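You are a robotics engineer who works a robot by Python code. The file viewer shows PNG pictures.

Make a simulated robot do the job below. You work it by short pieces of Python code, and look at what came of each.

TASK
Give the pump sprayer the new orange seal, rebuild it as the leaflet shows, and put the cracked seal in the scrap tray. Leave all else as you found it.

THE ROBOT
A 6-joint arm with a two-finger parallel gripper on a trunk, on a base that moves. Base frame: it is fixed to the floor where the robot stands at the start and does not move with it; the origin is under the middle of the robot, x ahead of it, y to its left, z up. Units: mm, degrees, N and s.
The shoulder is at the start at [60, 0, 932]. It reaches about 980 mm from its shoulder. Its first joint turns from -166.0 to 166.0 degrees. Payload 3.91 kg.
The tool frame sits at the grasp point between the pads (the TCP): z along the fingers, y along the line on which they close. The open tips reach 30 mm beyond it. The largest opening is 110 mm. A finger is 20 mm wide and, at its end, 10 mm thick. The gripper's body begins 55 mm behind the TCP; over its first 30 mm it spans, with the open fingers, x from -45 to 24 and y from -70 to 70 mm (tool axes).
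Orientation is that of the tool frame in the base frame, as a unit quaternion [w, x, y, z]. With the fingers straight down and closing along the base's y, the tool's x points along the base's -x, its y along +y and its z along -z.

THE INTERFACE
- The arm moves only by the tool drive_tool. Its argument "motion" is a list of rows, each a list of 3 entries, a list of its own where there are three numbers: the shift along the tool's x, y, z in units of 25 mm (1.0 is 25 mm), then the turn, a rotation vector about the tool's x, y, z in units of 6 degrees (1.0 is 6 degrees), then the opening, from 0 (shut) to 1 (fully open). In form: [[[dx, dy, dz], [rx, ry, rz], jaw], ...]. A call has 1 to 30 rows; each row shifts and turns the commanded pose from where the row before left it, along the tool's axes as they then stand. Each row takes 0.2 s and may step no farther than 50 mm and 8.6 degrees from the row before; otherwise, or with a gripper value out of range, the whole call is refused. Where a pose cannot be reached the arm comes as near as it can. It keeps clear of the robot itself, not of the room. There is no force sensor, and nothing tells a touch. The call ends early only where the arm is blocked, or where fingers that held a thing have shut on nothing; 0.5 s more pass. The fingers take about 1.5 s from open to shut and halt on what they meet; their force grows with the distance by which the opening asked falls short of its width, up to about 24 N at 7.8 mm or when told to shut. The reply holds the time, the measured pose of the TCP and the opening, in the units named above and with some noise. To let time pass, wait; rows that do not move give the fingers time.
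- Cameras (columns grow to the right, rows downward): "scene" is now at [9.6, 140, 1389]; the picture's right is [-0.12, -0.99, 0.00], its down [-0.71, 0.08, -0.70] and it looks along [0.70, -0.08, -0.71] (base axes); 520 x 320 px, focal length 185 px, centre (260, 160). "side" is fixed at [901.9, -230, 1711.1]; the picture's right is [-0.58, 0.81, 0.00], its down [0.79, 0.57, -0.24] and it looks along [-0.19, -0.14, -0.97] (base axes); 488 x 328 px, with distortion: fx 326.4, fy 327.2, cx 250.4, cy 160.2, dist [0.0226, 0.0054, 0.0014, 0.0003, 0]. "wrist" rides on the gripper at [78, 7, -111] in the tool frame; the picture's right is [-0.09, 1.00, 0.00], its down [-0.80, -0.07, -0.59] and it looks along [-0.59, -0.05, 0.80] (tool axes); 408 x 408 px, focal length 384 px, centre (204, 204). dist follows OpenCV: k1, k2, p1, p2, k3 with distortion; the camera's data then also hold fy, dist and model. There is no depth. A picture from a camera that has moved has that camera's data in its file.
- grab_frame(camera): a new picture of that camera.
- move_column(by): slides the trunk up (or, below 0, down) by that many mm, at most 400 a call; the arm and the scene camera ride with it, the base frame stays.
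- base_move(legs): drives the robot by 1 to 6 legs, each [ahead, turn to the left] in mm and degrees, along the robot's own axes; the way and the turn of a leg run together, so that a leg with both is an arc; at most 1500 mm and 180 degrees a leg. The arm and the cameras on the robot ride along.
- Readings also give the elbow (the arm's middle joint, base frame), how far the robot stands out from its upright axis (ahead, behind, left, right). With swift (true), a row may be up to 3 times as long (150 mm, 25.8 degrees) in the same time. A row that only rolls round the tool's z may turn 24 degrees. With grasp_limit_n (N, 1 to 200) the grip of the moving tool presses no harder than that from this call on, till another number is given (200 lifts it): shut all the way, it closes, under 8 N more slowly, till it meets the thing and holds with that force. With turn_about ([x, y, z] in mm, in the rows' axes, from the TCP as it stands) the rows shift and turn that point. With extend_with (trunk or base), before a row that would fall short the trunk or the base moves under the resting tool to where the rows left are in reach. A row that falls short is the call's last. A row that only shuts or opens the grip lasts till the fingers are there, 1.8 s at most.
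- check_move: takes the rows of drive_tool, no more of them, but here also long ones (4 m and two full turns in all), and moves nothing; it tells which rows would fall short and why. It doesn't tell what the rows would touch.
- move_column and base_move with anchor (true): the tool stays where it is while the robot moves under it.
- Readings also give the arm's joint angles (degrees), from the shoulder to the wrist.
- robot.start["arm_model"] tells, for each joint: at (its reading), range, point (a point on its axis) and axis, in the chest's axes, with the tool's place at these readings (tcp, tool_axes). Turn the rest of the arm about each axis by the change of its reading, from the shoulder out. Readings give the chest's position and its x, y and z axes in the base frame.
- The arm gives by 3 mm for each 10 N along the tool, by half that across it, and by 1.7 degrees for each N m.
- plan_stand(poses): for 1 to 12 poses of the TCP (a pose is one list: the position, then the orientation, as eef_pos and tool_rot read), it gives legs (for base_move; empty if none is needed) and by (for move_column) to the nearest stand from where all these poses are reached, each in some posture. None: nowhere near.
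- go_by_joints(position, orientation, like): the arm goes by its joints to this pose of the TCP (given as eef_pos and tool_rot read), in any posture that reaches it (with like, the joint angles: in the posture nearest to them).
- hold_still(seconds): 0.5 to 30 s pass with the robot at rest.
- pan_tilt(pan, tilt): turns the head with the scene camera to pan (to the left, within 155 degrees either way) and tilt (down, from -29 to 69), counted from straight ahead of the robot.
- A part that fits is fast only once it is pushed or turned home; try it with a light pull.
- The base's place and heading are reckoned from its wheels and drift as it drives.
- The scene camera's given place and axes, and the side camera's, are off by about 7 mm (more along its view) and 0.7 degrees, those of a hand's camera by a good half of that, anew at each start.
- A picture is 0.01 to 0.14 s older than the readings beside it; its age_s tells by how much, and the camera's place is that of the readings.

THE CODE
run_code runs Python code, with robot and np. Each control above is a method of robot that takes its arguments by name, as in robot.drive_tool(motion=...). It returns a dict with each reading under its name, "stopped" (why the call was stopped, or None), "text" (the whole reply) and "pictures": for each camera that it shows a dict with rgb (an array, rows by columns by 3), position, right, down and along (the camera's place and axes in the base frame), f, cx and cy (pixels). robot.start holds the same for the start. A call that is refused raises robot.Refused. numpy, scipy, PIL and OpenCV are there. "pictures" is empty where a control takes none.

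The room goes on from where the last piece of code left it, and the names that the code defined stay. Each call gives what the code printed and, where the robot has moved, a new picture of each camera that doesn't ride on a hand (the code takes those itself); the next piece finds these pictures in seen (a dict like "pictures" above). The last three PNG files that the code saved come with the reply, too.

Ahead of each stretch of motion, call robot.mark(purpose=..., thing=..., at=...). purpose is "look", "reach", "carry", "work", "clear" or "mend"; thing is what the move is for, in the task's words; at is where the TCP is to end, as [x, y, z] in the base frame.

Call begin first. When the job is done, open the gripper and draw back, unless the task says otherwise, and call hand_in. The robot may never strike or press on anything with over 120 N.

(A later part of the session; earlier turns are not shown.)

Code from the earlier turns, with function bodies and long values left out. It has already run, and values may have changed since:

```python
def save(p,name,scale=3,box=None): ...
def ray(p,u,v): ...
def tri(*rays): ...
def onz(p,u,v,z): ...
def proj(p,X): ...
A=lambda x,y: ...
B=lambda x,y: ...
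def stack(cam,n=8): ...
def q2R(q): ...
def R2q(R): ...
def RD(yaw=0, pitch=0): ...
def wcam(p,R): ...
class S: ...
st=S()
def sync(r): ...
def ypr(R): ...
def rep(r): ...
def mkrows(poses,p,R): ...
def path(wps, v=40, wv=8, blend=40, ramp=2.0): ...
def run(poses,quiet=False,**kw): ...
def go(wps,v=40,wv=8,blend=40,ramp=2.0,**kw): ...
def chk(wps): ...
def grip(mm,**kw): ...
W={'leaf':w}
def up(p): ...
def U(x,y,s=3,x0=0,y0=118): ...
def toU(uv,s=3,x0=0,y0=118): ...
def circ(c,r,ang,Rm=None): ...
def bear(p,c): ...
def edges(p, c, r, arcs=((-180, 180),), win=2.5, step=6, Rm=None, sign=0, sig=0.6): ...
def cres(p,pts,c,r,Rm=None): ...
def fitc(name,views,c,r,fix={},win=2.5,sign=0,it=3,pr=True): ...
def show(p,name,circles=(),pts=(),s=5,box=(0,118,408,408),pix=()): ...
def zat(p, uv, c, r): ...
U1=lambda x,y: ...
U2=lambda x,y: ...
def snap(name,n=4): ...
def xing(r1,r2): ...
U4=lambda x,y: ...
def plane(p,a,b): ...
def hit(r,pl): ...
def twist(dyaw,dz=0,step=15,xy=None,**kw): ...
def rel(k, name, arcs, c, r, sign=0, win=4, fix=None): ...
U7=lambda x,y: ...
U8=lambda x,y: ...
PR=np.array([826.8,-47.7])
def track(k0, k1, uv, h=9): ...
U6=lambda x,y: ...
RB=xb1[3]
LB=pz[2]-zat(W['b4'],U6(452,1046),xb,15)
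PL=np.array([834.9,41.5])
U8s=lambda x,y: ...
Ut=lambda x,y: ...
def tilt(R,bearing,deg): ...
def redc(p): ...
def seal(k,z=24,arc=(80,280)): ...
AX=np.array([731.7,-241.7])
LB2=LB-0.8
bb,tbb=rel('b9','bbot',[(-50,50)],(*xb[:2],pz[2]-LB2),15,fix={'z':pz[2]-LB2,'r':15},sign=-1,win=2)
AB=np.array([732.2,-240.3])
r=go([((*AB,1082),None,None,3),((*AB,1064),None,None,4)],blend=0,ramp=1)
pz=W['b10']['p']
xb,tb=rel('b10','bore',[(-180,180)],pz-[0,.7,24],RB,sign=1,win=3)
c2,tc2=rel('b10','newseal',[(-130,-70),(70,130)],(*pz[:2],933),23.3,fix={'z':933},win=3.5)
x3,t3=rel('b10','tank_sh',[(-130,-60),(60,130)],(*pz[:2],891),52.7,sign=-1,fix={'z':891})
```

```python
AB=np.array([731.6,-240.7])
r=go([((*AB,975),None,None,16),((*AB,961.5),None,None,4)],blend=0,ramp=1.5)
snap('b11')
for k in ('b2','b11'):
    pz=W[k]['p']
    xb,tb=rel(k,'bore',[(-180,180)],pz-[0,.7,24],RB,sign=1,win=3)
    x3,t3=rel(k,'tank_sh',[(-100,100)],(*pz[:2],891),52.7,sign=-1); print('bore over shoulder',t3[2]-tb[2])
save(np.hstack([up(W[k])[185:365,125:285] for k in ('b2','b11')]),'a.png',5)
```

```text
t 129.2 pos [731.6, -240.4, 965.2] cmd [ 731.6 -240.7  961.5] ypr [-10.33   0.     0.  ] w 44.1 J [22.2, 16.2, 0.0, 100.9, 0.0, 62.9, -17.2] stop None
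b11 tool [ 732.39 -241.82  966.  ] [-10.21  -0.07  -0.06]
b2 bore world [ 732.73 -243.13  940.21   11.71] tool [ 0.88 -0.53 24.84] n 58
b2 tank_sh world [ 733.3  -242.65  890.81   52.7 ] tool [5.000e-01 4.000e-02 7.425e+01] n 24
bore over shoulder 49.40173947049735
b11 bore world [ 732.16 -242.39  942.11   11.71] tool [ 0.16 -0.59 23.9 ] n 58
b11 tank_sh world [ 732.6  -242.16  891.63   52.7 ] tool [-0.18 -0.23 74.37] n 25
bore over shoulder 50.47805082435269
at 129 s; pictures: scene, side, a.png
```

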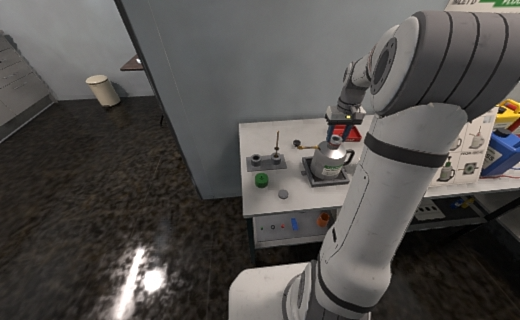

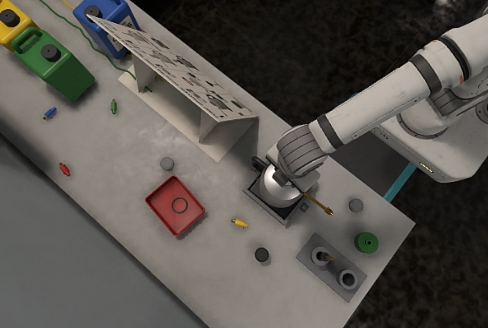

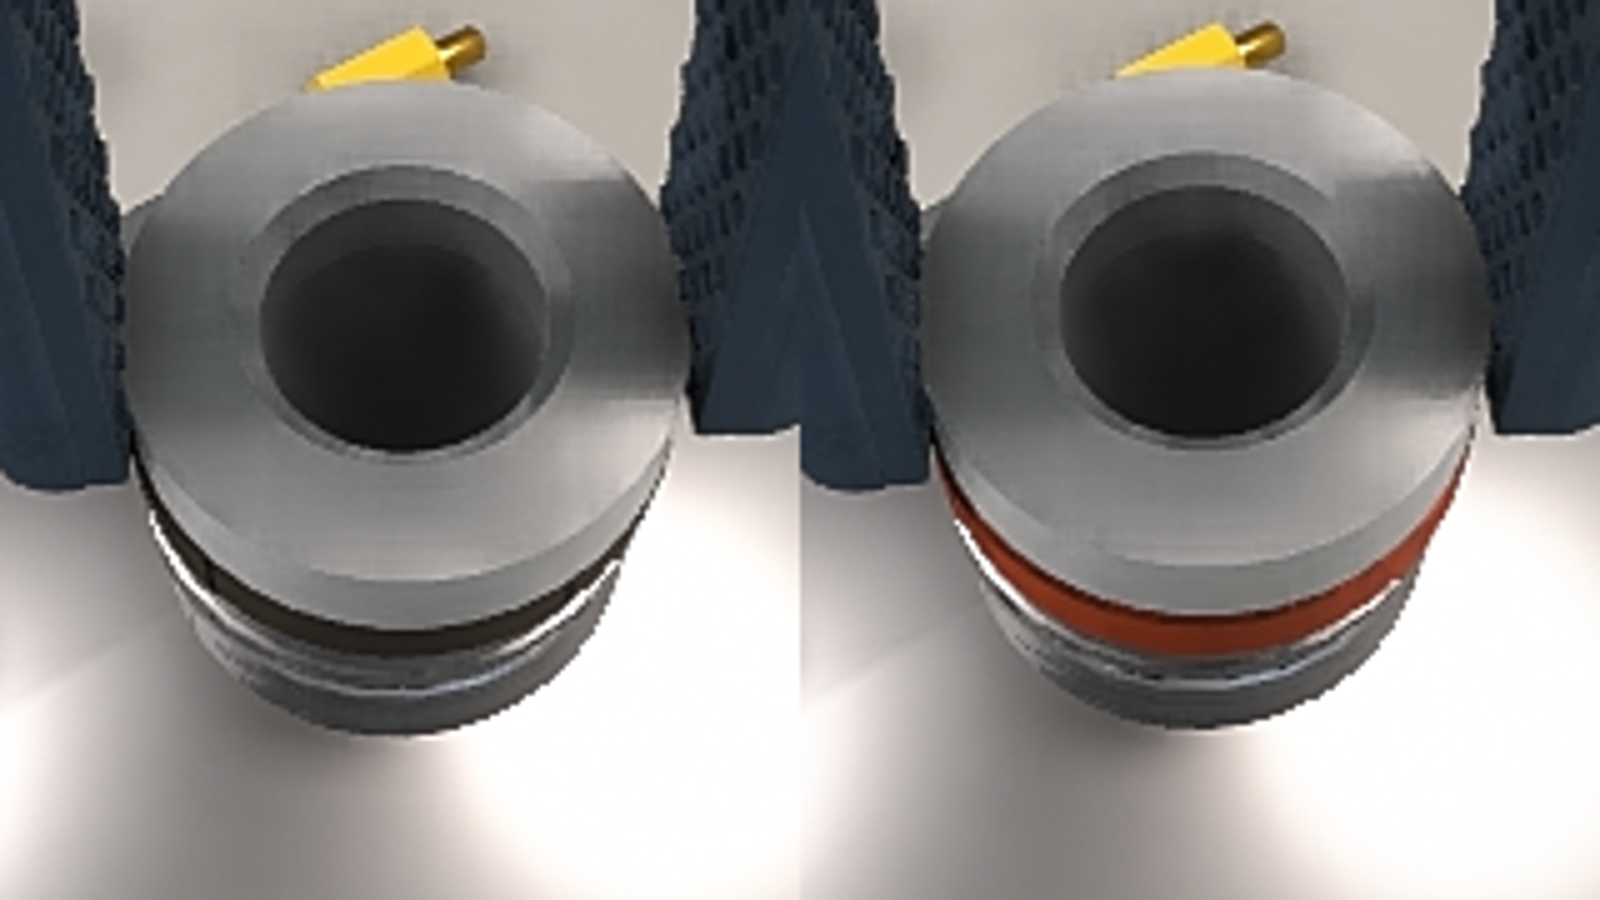

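```python
robot.mark(purpose='clear',thing='barrel of the pump sprayer',at=[*AB,1000])
r=run([(np.array([*AB,963.]),st.R,0.0),(np.array([*AB,963.]),st.R,58/110)])
snap('b12')
for k in ('b1','b12'):
    pz=W[k]['p']
    xb,tb=rel(k,'bore',[(-180,180)],(pz[0]-.3,pz[1]-.7,940),RB,sign=1,win=5)
    x3,t3=rel(k,'tank_sh',[(-100,100)],(*pz[:2],891),52.7,sign=-1); print('bore over shoulder',t3[2]-tb[2])
save(np.hstack([up(W[k])[185:365,125:285] for k in ('b11','b12')]),'a.png',5)
```

```text
t 130.1 pos [731.9, -240.8, 963.8] cmd [ 731.6 -240.7  963. ] ypr [-10.1   0.    0. ] w 58.1 J [22.1, 16.2, 0.0, 101.2, 0.0, 62.6, -17.1] stop None
b12 tool [ 731.72 -240.36  963.38] [-10.33  -0.05  -0.05]
b1 bore world [ 732.61 -241.15  939.65   11.71] tool [ 0.59 -0.92 35.08] n 58
b1 tank_sh world [ 732.9  -240.41  890.58   52.7 ] tool [ 0.58 -0.11 84.15] n 23
bore over shoulder 49.07069587708184
b12 bore world [ 731.48 -241.94  940.26   11.71] tool [-2.000e-02 -1.570e+00  2.312e+01] n 58
b12 tank_sh world [ 731.65 -241.71  891.32   52.7 ] tool [-0.1  -1.27 72.07] n 26
bore over shoulder 48.94188203093093
at 130 s; pictures: scene, side, a.png
```

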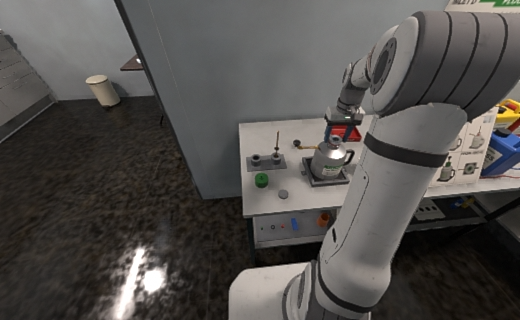

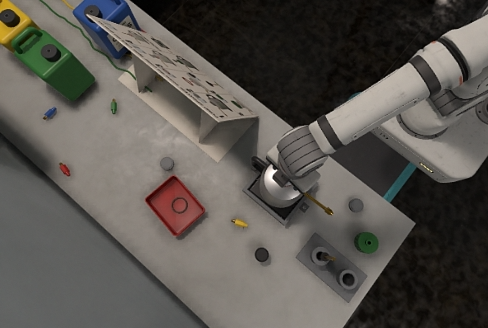

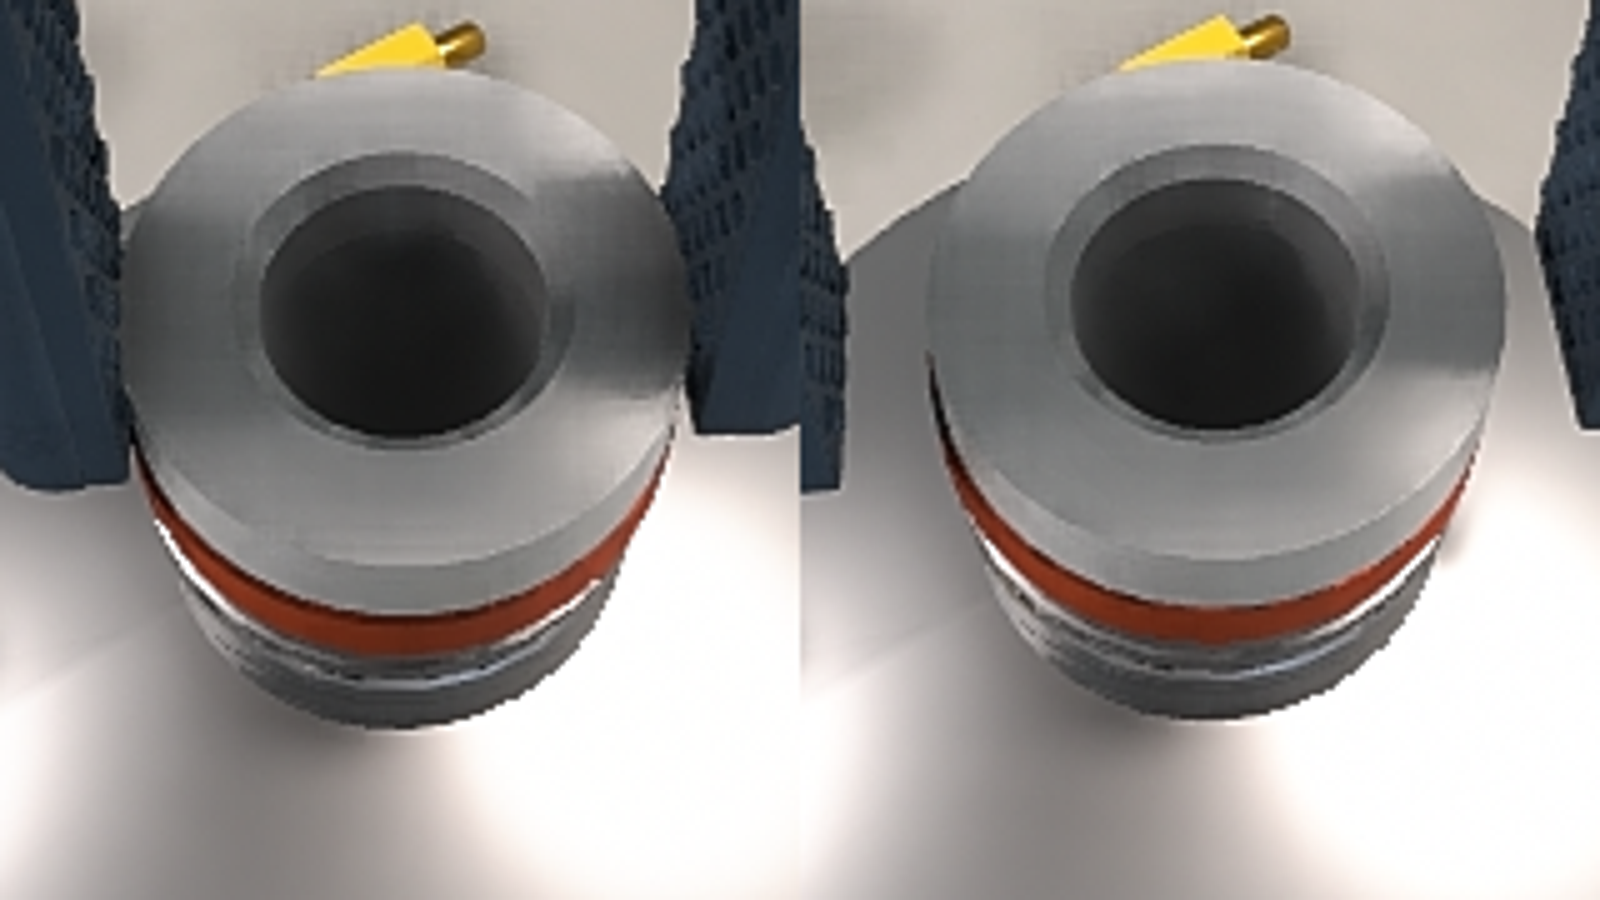

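```python
robot.mark(purpose='reach',thing='plunger of the pump sprayer',at=[*PR,931])
r=go([((*AB,1012),None,58,28),((*PR,1005),None,34),((*PR,931),None,26,20)],blend=32)
snap('p9')
save(np.hstack([up(W[k])[150:390,135:275] for k in ('p7','p9')]),'a.png',5)
```

```text
t 133.1 pos [826.7, -48.8, 930.3] cmd [826.8 -47.7 931. ] ypr [-9.87 -0.24 -0.09] w 27.2 J [-1.5, 23.3, 0.0, 95.9, -0.2, 60.7, 6.2] stop None
p9 tool [827.64 -48.47 932.47] [-9.82 -0.12 -0.03]
at 133 s; pictures: scene, side, a.png
```

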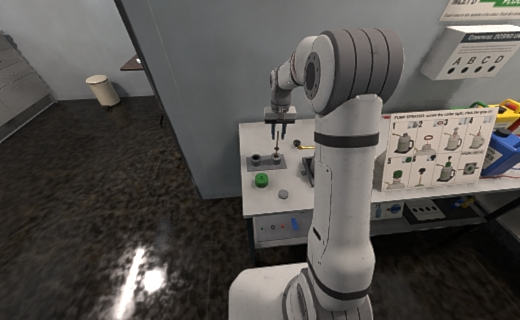

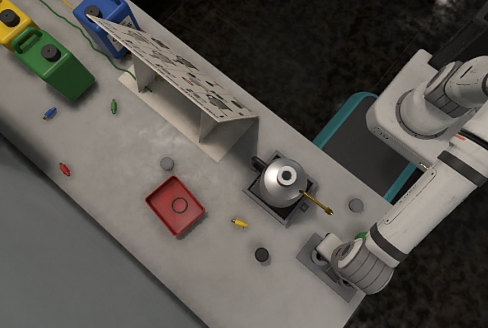

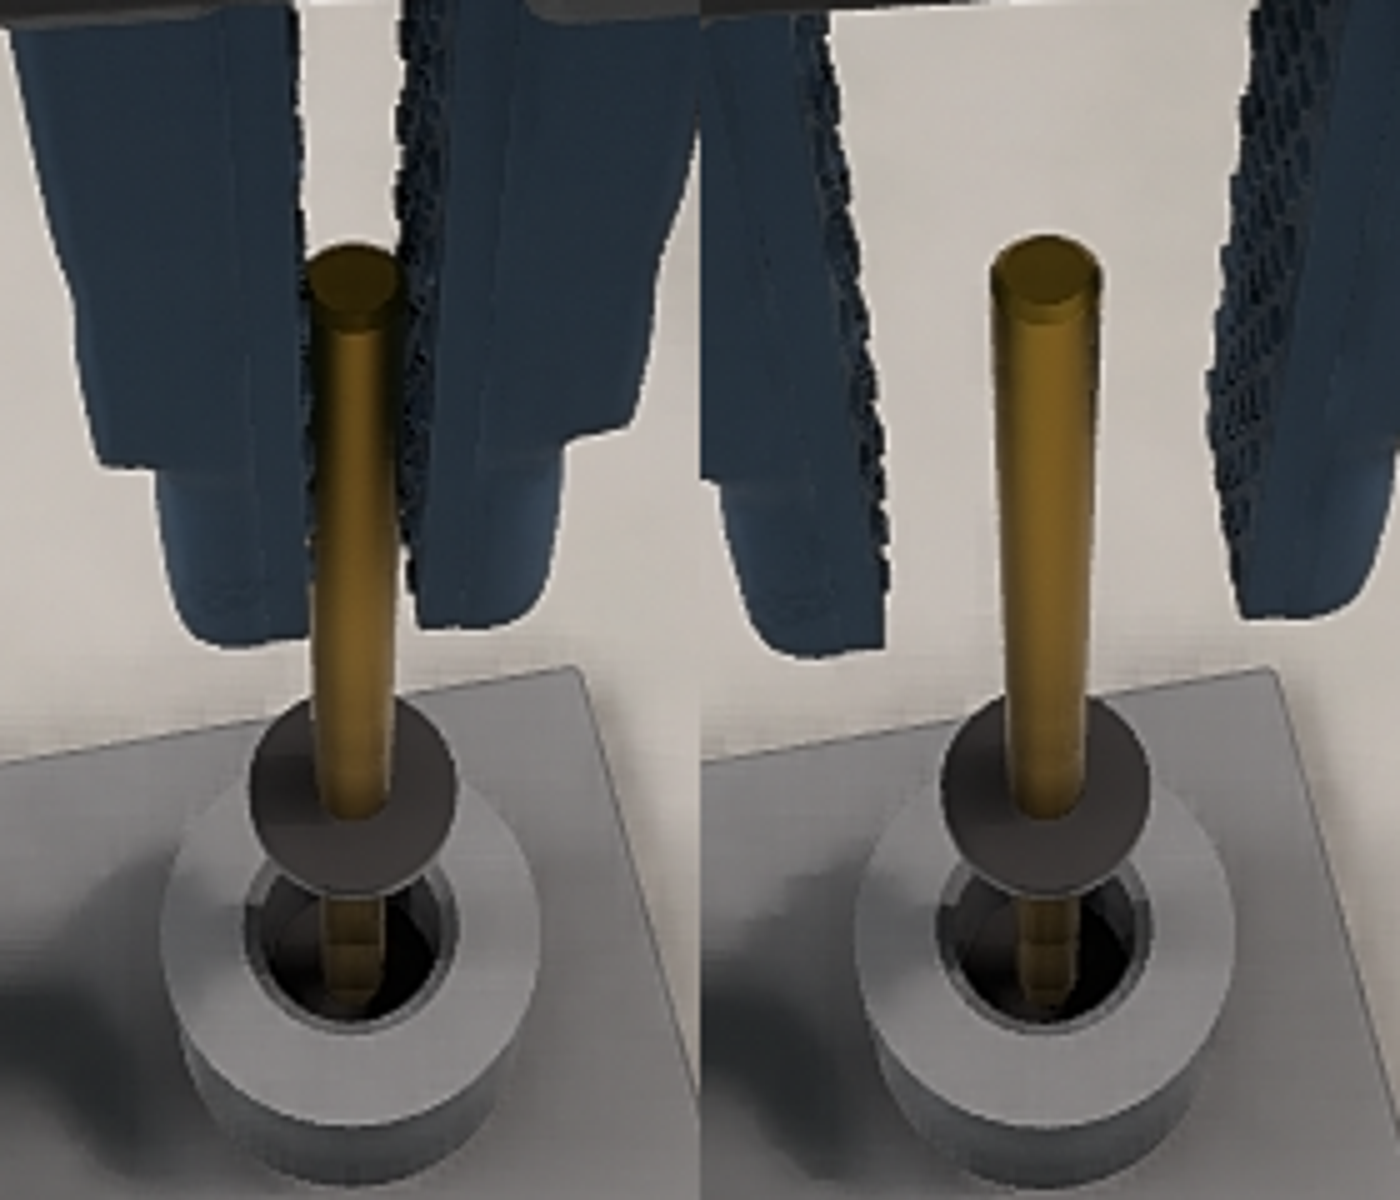

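```python
r=grip(0); assert 5<r['width']<9
AP=np.array([731.3,-241.0])
robot.mark(purpose='carry',thing='plunger of the pump sprayer',at=[*AP,991])
r=go([((*PR,972),None,None,14),((*PR,1090),),((785,-135,1145),),((*AP,1145),),((*AP,1118),None,None,14)],blend=60)
snap('p10'); pz=W['p10']['p']
d1,t1=rel('p10','disc',[(-150,-70),(70,150)],pz+[0,0,-88.7],11,fix={'z':pz[2]-88.7},sign=1)
d2,t2=rel('p10','piston',[(-150,150)],pz+[0,0,-159.2],11,fix={'z':pz[2]-159.2},sign=1)
c2,tc2=rel('p10','flange',[(-135,45)],(*pz[:2],942),23.04,fix={'z':942,'r':23.04},win=3.5,sign=-1)
x3,t3=rel('p10','tank_sh',[(-130,-70),(70,130)],(*pz[:2],891),52.7,sign=-1,fix={'z':891})
rel('p3','flange',[(-135,45)],(*W['p3']['p'][:2],942),23.04,fix={'z':942,'r':23.04},win=3.5,sign=-1)
show('p10','a.png',[c2,d2],s=8,box=(150,260,260,408))
```

```text
t 134.1 pos [826.5, -48.8, 930.4] cmd [826.8 -47.7 931. ] ypr [-9.87 -0.24 -0.09] w 7.2 J [-1.4, 23.2, 0.0, 95.9, -0.1, 60.6, 6.2] stop None
t 137.9 pos [729.6, -244.0, 1118.7] cmd [ 731.3 -241.  1118. ] ypr [-9.87 -0.24 -0.09] w 7.2 J [22.5, 12.2, 0.0, 82.1, -0.1, 85.5, -17.8] stop None
p10 tool [ 731.27 -242.84 1120.22] [-9.85 -0.23  0.03]
p10 disc world [ 731.87 -243.58 1031.52   11.32] tool [-0.36 -0.68 88.7 ] n 28
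p10 piston world [ 732.13 -243.77  961.02   11.58] tool [ -0.36  -0.85 159.2 ] n 47
p10 flange world [ 731.62 -241.34  942.     23.04] tool [  0.64   1.44 178.22] n 29
p10 tank_sh world [ 731.72 -240.9   891.     52.62] tool [  0.82   1.87 229.22] n 17
p3 flange world [ 732.08 -241.69  942.     23.04] tool [ 8.1000e-01 -1.0000e-01  1.5873e+02] n 29
at 138 s; pictures: scene, side, a.png
```

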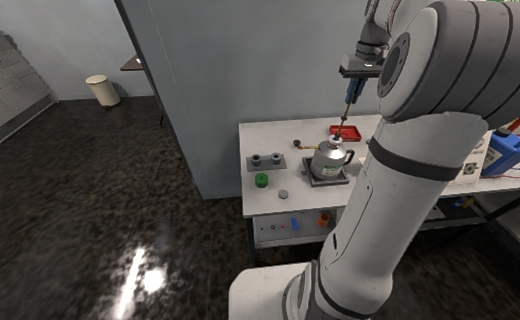

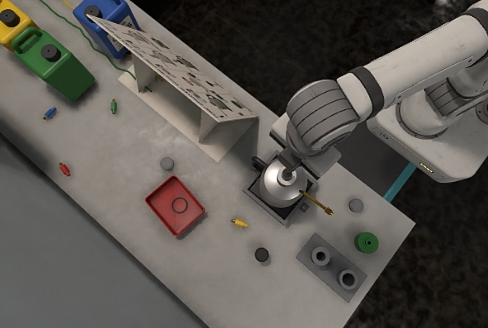

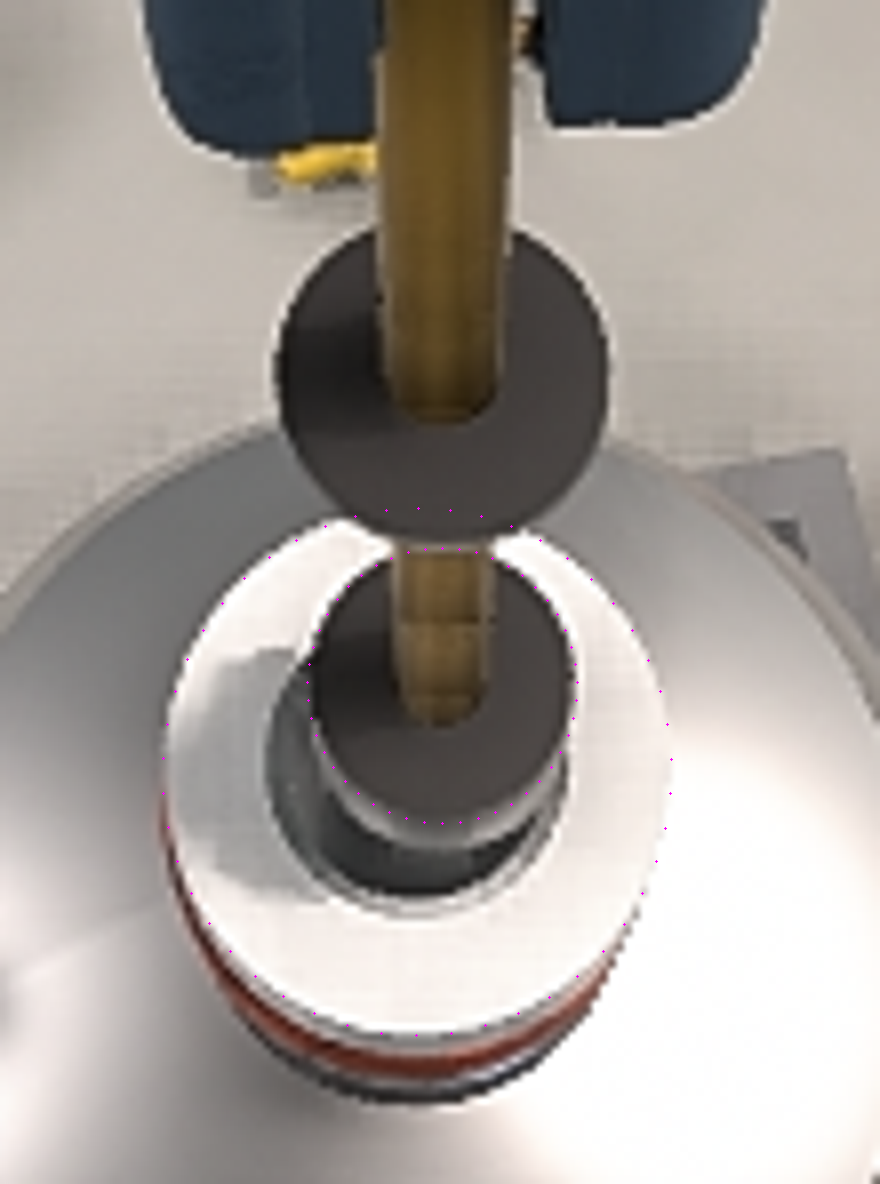

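```python
AP=np.array([731.1,-239.0])
r=go([((*AP,1114),None,None,3),((*AP,1098),None,None,4)],blend=0,ramp=1)
def pl(k):
    pz=W[k]['p']
    d1,t1=rel(k,'disc',[(-150,-70),(70,150)],pz+[0,0,-88.7],11,fix={'z':pz[2]-88.7},sign=1)
    c2,tc2=rel(k,'flange',[(-135,45)],(*pz[:2],942),23.04,fix={'z':942,'r':23.04},win=3.5,sign=-1)
    return d1,t1,c2
snap('p11'); d1,t1,c2=pl('p11')
if W['p11']['p'][2]<1102 and abs(t1[0]+.36)<.8:
    AP=AP+np.clip((c2[:2]-d1[:2])*[.5,1],-1.2,1.2)
    r=go([((*AP,1041),)],v=14)
    snap('p12'); d1,t1,c2=pl('p12'); show('p12','a.png',[c2,d1],s=8,box=(150,260,260,408))
else: show('p11','a.png',[c2,d1],s=8,box=(150,260,260,408))
```

```text
t 139.7 pos [729.1, -240.4, 1099.0] cmd [ 731.1 -239.  1098. ] ypr [-9.87 -0.24 -0.09] w 7.2 J [22.1, 11.9, 0.0, 85.6, -0.1, 82.2, -17.4] stop None
p11 tool [ 731.19 -240.57 1097.85] [-9.91 -0.24 -0.16]
p11 disc world [ 731.77 -241.69 1009.15   11.3 ] tool [-0.39 -0.76 88.7 ] n 28
p11 flange world [ 731.21 -242.16  942.     23.04] tool [  0.35  -1.12 155.85] n 30
t 141.3 pos [729.7, -239.9, 1040.8] cmd [ 730.8 -239.5 1041. ] ypr [-9.87 -0.24 -0.09] w 7.2 J [22.2, 12.8, 0.0, 93.3, 0.0, 73.6, -17.5] stop None
p12 tool [ 731.38 -240.69 1041.4 ] [-9.91 -0.21 -0.07]
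p12 disc world [ 730.36 -241.12  952.7    12.37] tool [ 1.26 -0.48 88.7 ] n 22
p12 flange world [ 732.03 -241.22  942.     23.04] tool [-0.36 -0.28 99.41] n 30
at 141 s; pictures: scene, side, a.png
```

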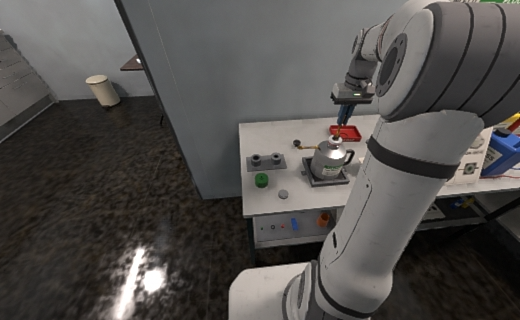

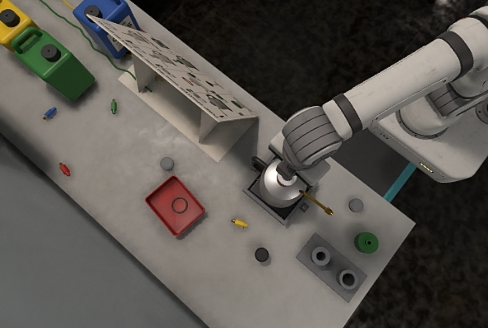

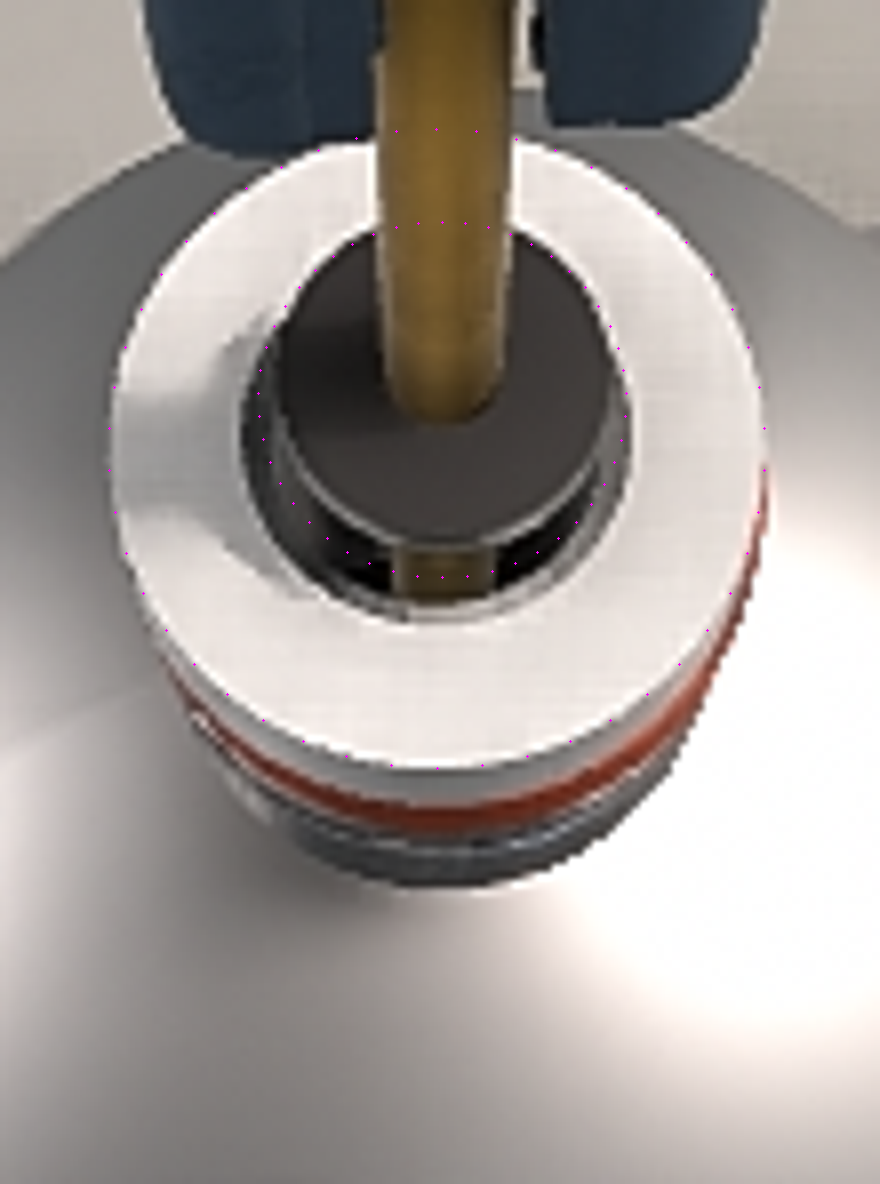

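```python
r=go([((*AP,1026),None,None,5),((731.2,-240.3,998),None,None,10),((731.2,-240.3,989.5),None,None,4)],blend=0,ramp=1)
snap('p13')
for k in ('p2','p13'):
    pz=W[k]['p']; x3,t3=rel(k,'tank_sh',[(-120,-40),(40,120)],(*pz[:2],891),52.7,sign=-1)
save(np.hstack([up(W[k])[150:390,135:275] for k in ('p2','p13')]),'a.png',5)
```

```text
t 143.3 pos [730.5, -241.3, 992.7] cmd [ 731.2 -240.3  989.5] ypr [-9.87 -0.36 -0.2 ] w 7.2 J [22.2, 14.6, 0.0, 98.8, -0.1, 66.2, -17.5] stop None
p13 tool [ 732.54 -240.66  991.63] [-9.82 -0.3  -0.16]
p2 tank_sh world [ 731.85 -241.45  891.25   52.7 ] tool [ -0.    -0.81 101.81] n 23
p13 tank_sh world [ 733.21 -241.64  891.     52.7 ] tool [ -0.3   -0.57 100.64] n 22
at 143 s; pictures: scene, side, a.png
```

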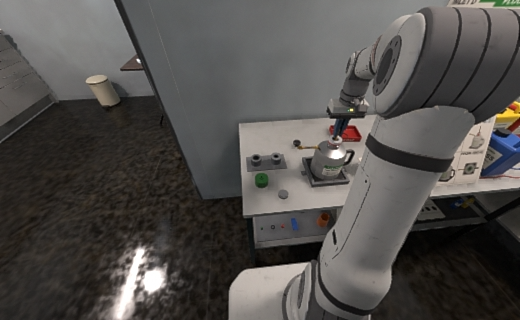

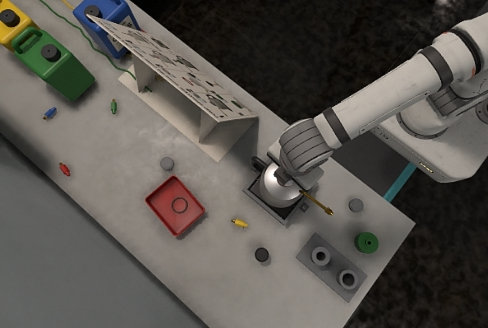

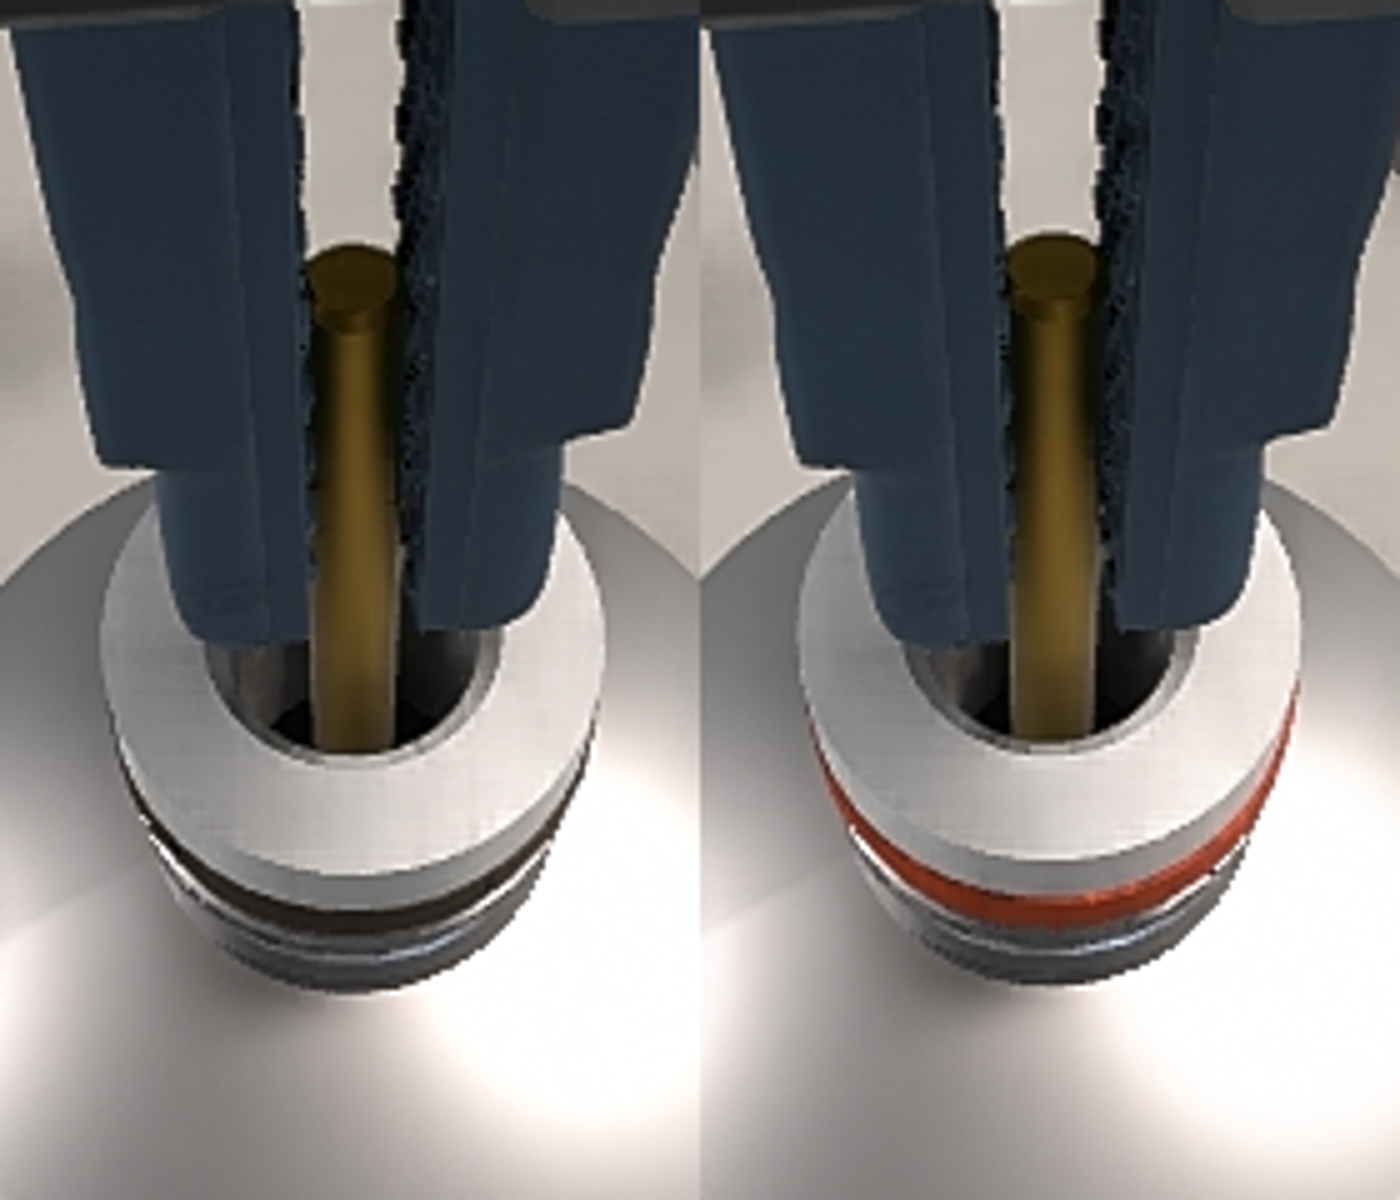

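```python
robot.mark(purpose='clear',thing='plunger of the pump sprayer',at=[731.2,-240.3,1050])
p0=np.array([731.2,-240.3,990.5])
r=run([(p0,st.R,0.0),(p0,st.R,30/110)])
snap('p14')
CP2=np.array([722.2,38.2])
robot.mark(purpose='reach',thing='collar of the pump sprayer',at=[*CP2,796])
r=go([((731.2,-240.3,1068),None,36,26),((*CP2,1010),RD(40),74),((*CP2,850),RD(55),74),((*CP2,796),None,70,18)],blend=36)
snap('c17'); pz=W['c17']['p']
x,t=rel('c17','collar_top',[(-160,-110),(-60,60),(110,160)],pz+[0,0,-5],27.75)
save(np.hstack([up(W[k])[150:390,105:305] for k in ('p14','c17')]),'a.png',4)
```

```text
t 144.3 pos [730.8, -241.2, 993.2] cmd [ 731.2 -240.3  990.5] ypr [-9.87  0.21 -0.25] w 30.1 J [22.1, 14.9, 0.0, 98.4, -0.2, 66.9, -17.4] stop None
p14 tool [ 731.61 -240.55  992.5 ] [-9.81  0.24 -0.2 ]
t 148.6 pos [724.0, 37.5, 797.0] cmd [722.2  38.2 796. ] ypr [5.487e+01 1.000e-01 5.000e-02] w 70.2 J [-12.1, 23.1, 0.0, 122.1, -0.2, 34.9, -47.7] stop None
c17 tool [723.33  37.92 797.75] [54.85  0.25  0.13]
c17 collar_top world [723.91  38.03 791.86  27.75] tool [-0.45 -0.43  5.89] n 37
at 149 s; pictures: scene, side, a.png
```

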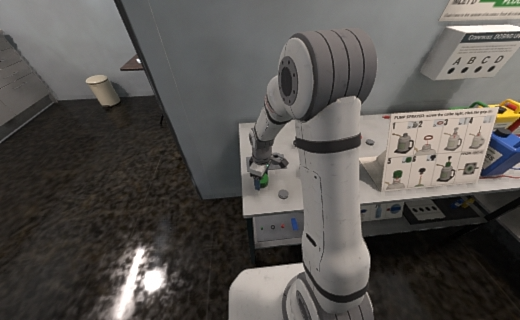

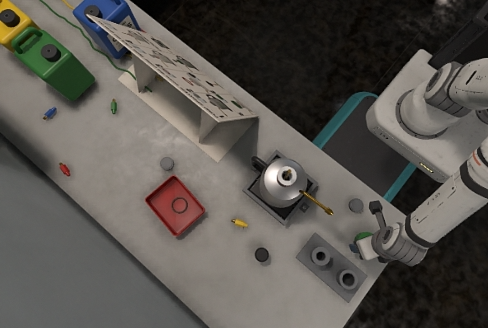

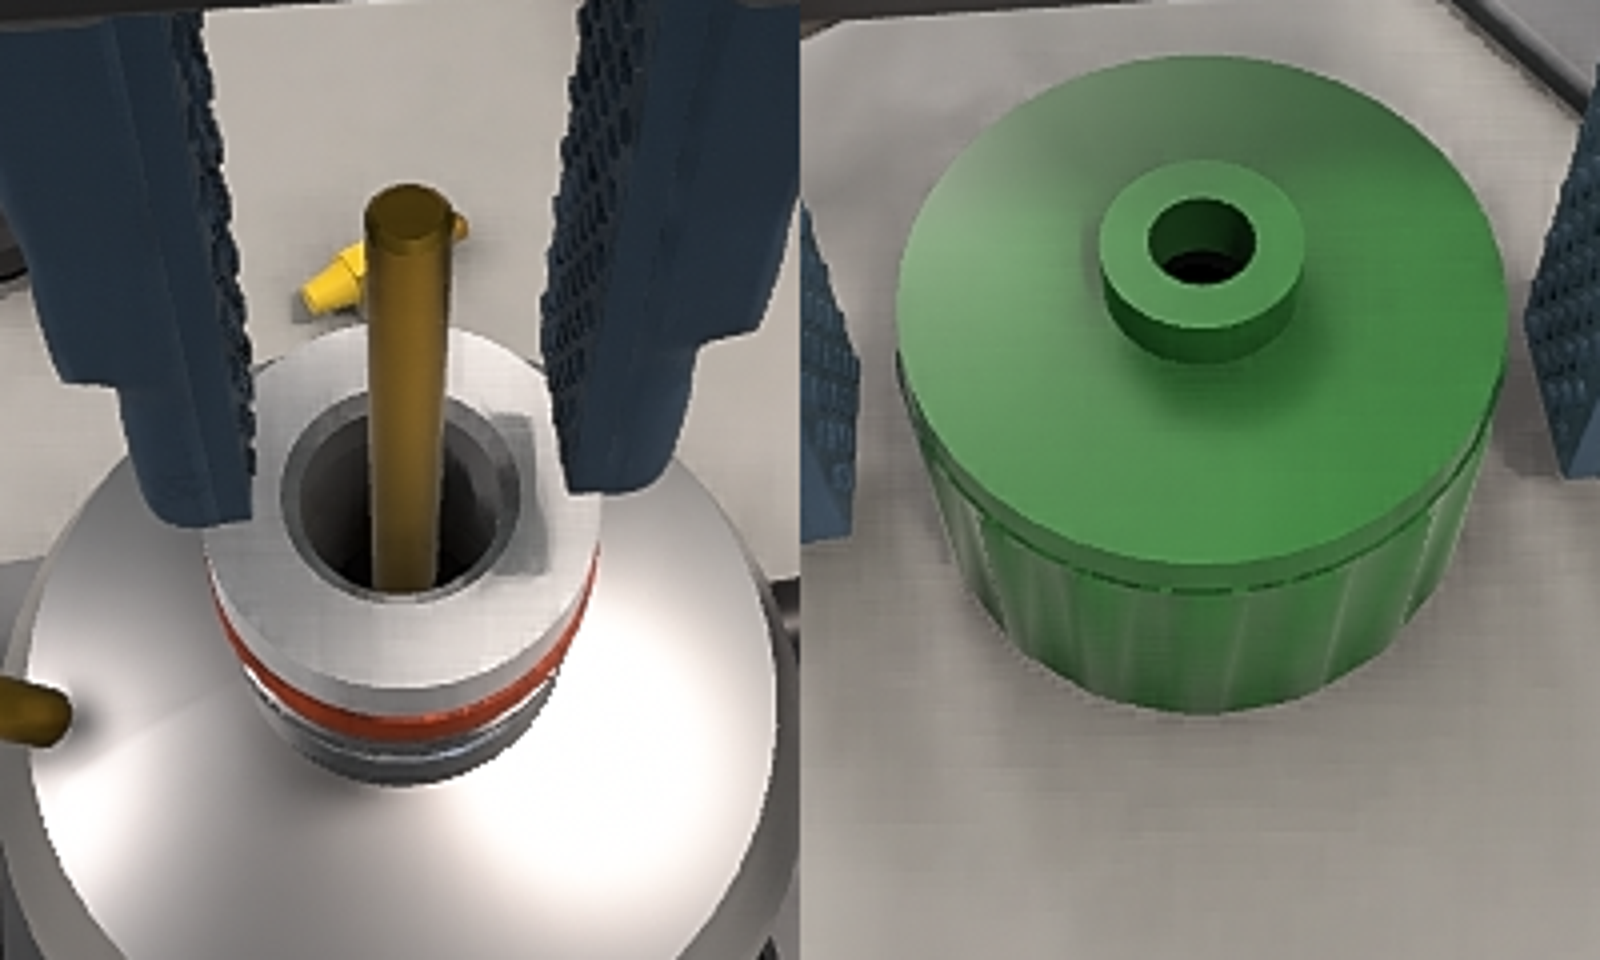

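```python
pz=W['p14']['p']; x3,t3=rel('p14','tank_sh',[(-120,-40),(40,120)],(*pz[:2],891),52.7,sign=-1)
rt=onz(W['p14'],*U(408,212,4,105,150),x3[2]+105); print('rod top offset',rt[:2]-x3[:2])
x1,_=rel('p1','tank_sh',[(-120,-40),(40,120)],(*W['p1']['p'][:2],891),52.7,sign=-1); print(onz(W['p1'],*U7(540,208),x1[2]+105)[:2]-x1[:2])
x1,_=rel('c1','tank_sh',[(-120,-40),(40,105)],(*W['c1']['p'][:2],891),52.7,sign=-1); print(onz(W['c1'],*U(573,94,5,90,180),x1[2]+105)[:2]-x1[:2])
r=grip(0); assert 52<r['width']<57
AC=np.array([731.6,-240.4])
robot.mark(purpose='carry',thing='collar of the pump sprayer',at=[*AC,960])
r=go([((*CP2,850),),((*CP2,1040),RD(75)),((728,-130,1078),RD(112)),((*AC,1078),RD(135)),((*AC,1013),RD(139),None,18)],blend=34)
snap('c18'); pz=W['c18']['p']
x,t=rel('c18','collar_top',[(-160,-110),(-60,60),(110,160)],pz+[0,0,-5.9],27.75)
x3,t3=rel('c18','tank_sh',[(-110,-40),(40,110)],(*pz[:2],891),52.7,sign=-1)
x4,t4=rel('c18','tank_sh',[(-110,-40),(40,110)],(*pz[:2],891),52.7,sign=-1,fix={'z':891})
show('c18','a.png',[x,x3],s=4.5,box=(100,150,310,408))
```

```text
p14 tank_sh world [ 732.03 -241.8   890.94   52.7 ] tool [ -1.05  -0.82 101.56] n 24
rod top offset [0.67149532 0.00161906]
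p1 tank_sh world [ 732.97 -242.51  889.97   52.7 ] tool [ -1.53  -0.99 135.47] n 23
[ 0.33030663 -0.48698716]
c1 tank_sh world [ 732.39 -240.55  890.28   52.7 ] tool [-0.2  -0.88 96.98] n 22
[ 0.00552579 -0.95139641]
t 149.7 pos [724.4, 37.5, 797.1] cmd [722.2  38.2 796. ] ypr [5.487e+01 1.000e-01 5.000e-02] w 55.0 J [-12.1, 23.1, 0.0, 122.1, -0.2, 34.9, -47.7] stop None
t 153.9 pos [731.4, -242.0, 1013.3] cmd [ 731.6 -240.4 1013. ] ypr [ 1.3878e+02  1.1000e-01 -4.0000e-02] w 55.0 J [22.2, 14.2, 0.0, 95.9, 0.0, 69.9, -166.2] stop None
c18 tool [ 731.9  -241.52 1013.88] [ 1.3897e+02 -7.0000e-02  1.4000e-01]
c18 collar_top world [ 732.13 -241.1  1008.19   27.75] tool [-0.09 -0.49  5.69] n 37
c18 tank_sh world [ 731.17 -240.36  891.16   52.7 ] tool [ -1.15  -0.7  122.72] n 21
c18 tank_sh world [ 731.13 -240.32  891.     52.74] tool [ -1.21  -0.71 122.88] n 21
at 154 s; pictures: scene, side, a.png
```

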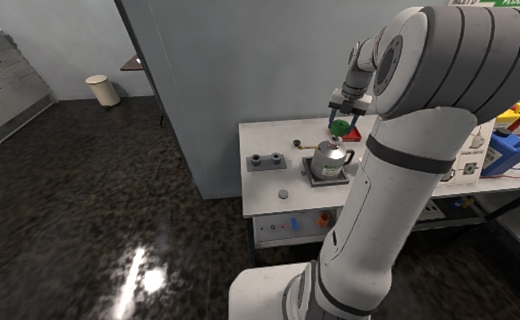

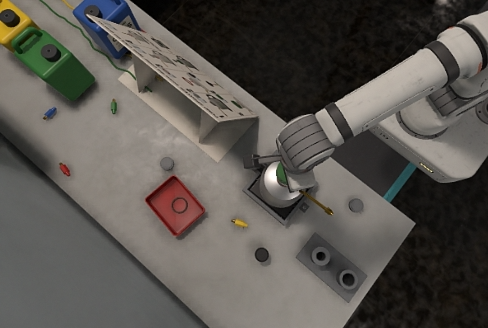

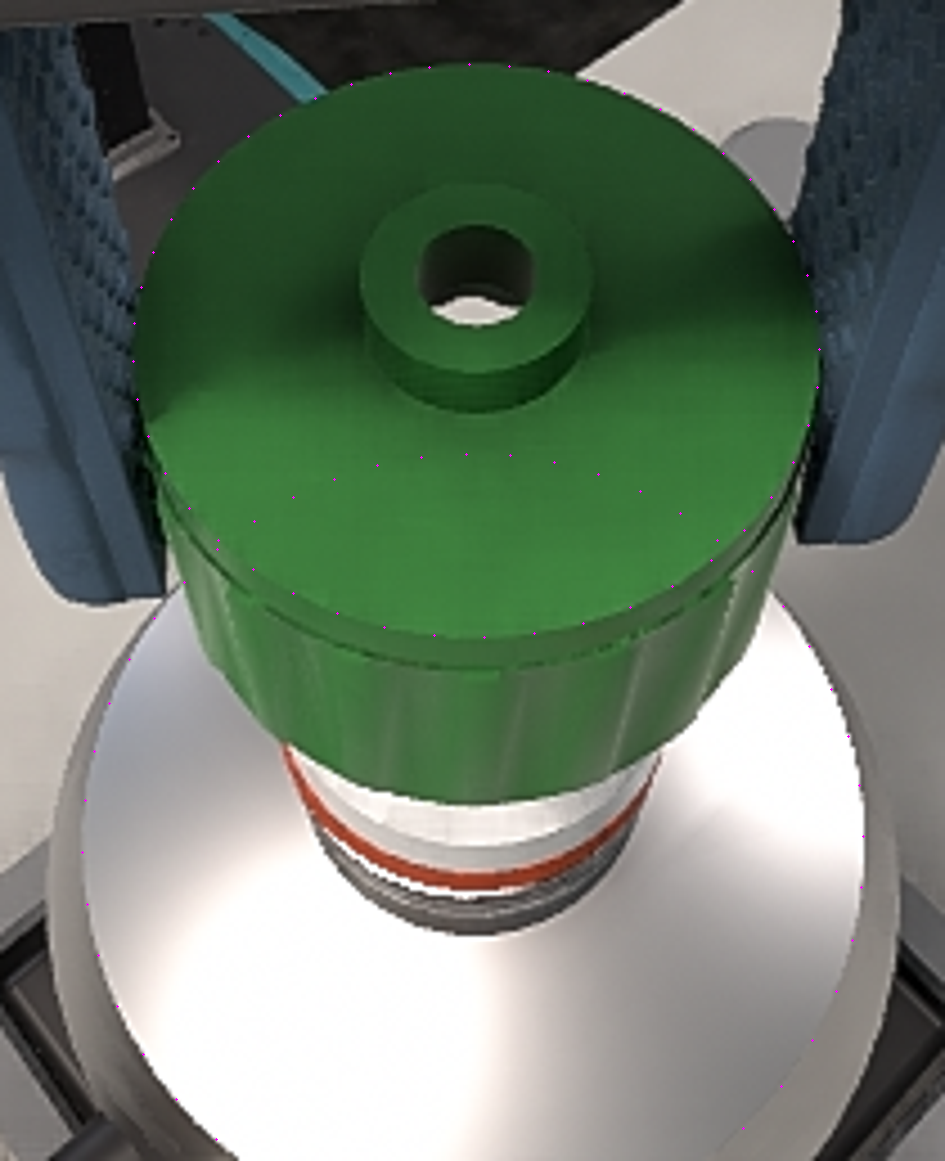

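```python
AC=np.array([731.2,-239.9])
r=go([((*AC,1009),None,None,3),((*AC,989),None,None,4)],blend=0,ramp=1)
def col(k,z=5.8,sign=-1):
    pz=W[k]['p']
    x,t=rel(k,'collar_top',[(-160,-110),(-60,60),(110,160)],pz+[0,0,-z],27.75)
    x3,t3=rel(k,'tank_sh',[(-105,-30),(30,105)],(*pz[:2],891),52.7,sign=sign); print('collar over shoulder',round(t3[2]-t[2],2),'offset',(x3[:2]-x[:2]).round(2))
    return x,x3
snap('c19'); x,x3=col('c19')
show('c19','a.png',[x,x3],s=4,box=(90,140,320,408))
```

```text
t 155.9 pos [732.7, -240.9, 990.1] cmd [ 731.2 -239.9  989. ] ypr [ 1.3878e+02  1.1000e-01 -4.0000e-02] w 55.0 J [22.2, 15.0, 0.0, 98.7, 0.0, 66.4, -166.2] stop None
c19 tool [ 733.2 -240.5  989.9] [1.3883e+02 0.0000e+00 2.0000e-02]
c19 collar_top world [ 733.4  -240.04  984.11   27.75] tool [-0.15 -0.48  5.79] n 35
c19 tank_sh world [ 733.6  -240.42  891.55   52.7 ] tool [ 0.25 -0.36 98.35] n 22
collar over shoulder 92.56 offset [ 0.21 -0.38]
at 156 s; pictures: scene, side, a.png
```

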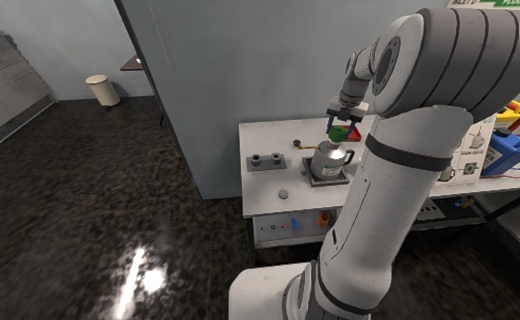

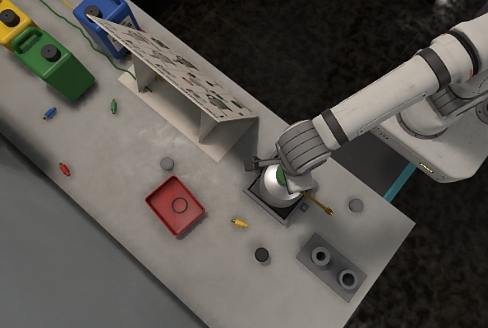

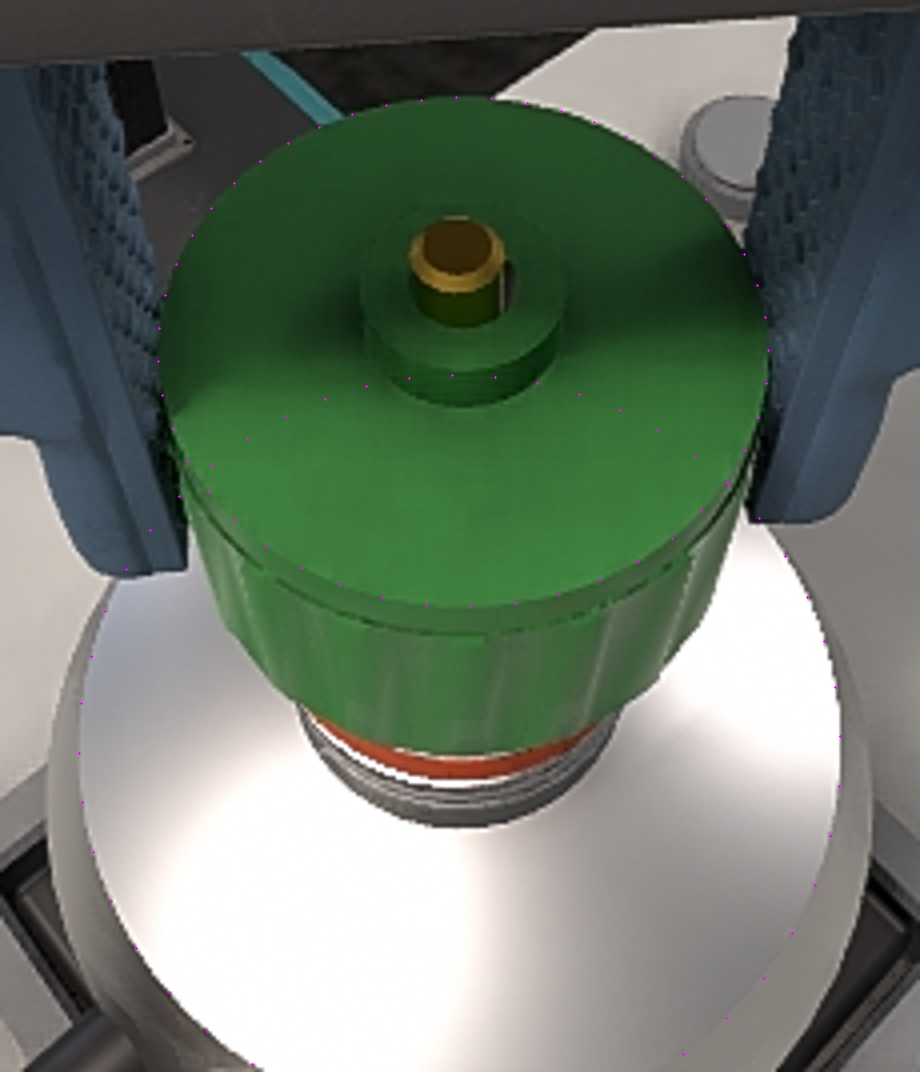

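```python
AC=np.array([731.4,-240.3])
r=go([((*AC,985),None,None,3),((*AC,958),None,None,5)],blend=0,ramp=1.5)
snap('c20'); x,x3=col('c20')
show('c20','a.png',[x,x3],s=3,box=(20,130,390,408))
```

```text
t 157.6 pos [731.1, -240.1, 962.1] cmd [ 731.4 -240.3  958. ] ypr [138.78   0.17  -0.19] w 55.0 J [22.2, 16.4, 0.0, 101.3, 0.0, 62.2, -166.2] stop None
c20 tool [ 732.04 -241.21  960.42] [1.3888e+02 2.0000e-01 2.0000e-02]
c20 collar_top world [ 732.17 -240.67  954.37   27.75] tool [-0.28 -0.49  6.05] n 36
c20 tank_sh world [ 732.48 -240.77  890.54   52.7 ] tool [-0.2  -0.65 69.88] n 22
collar over shoulder 63.83 offset [ 0.31 -0.1 ]
at 158 s; pictures: scene, side, a.png
```

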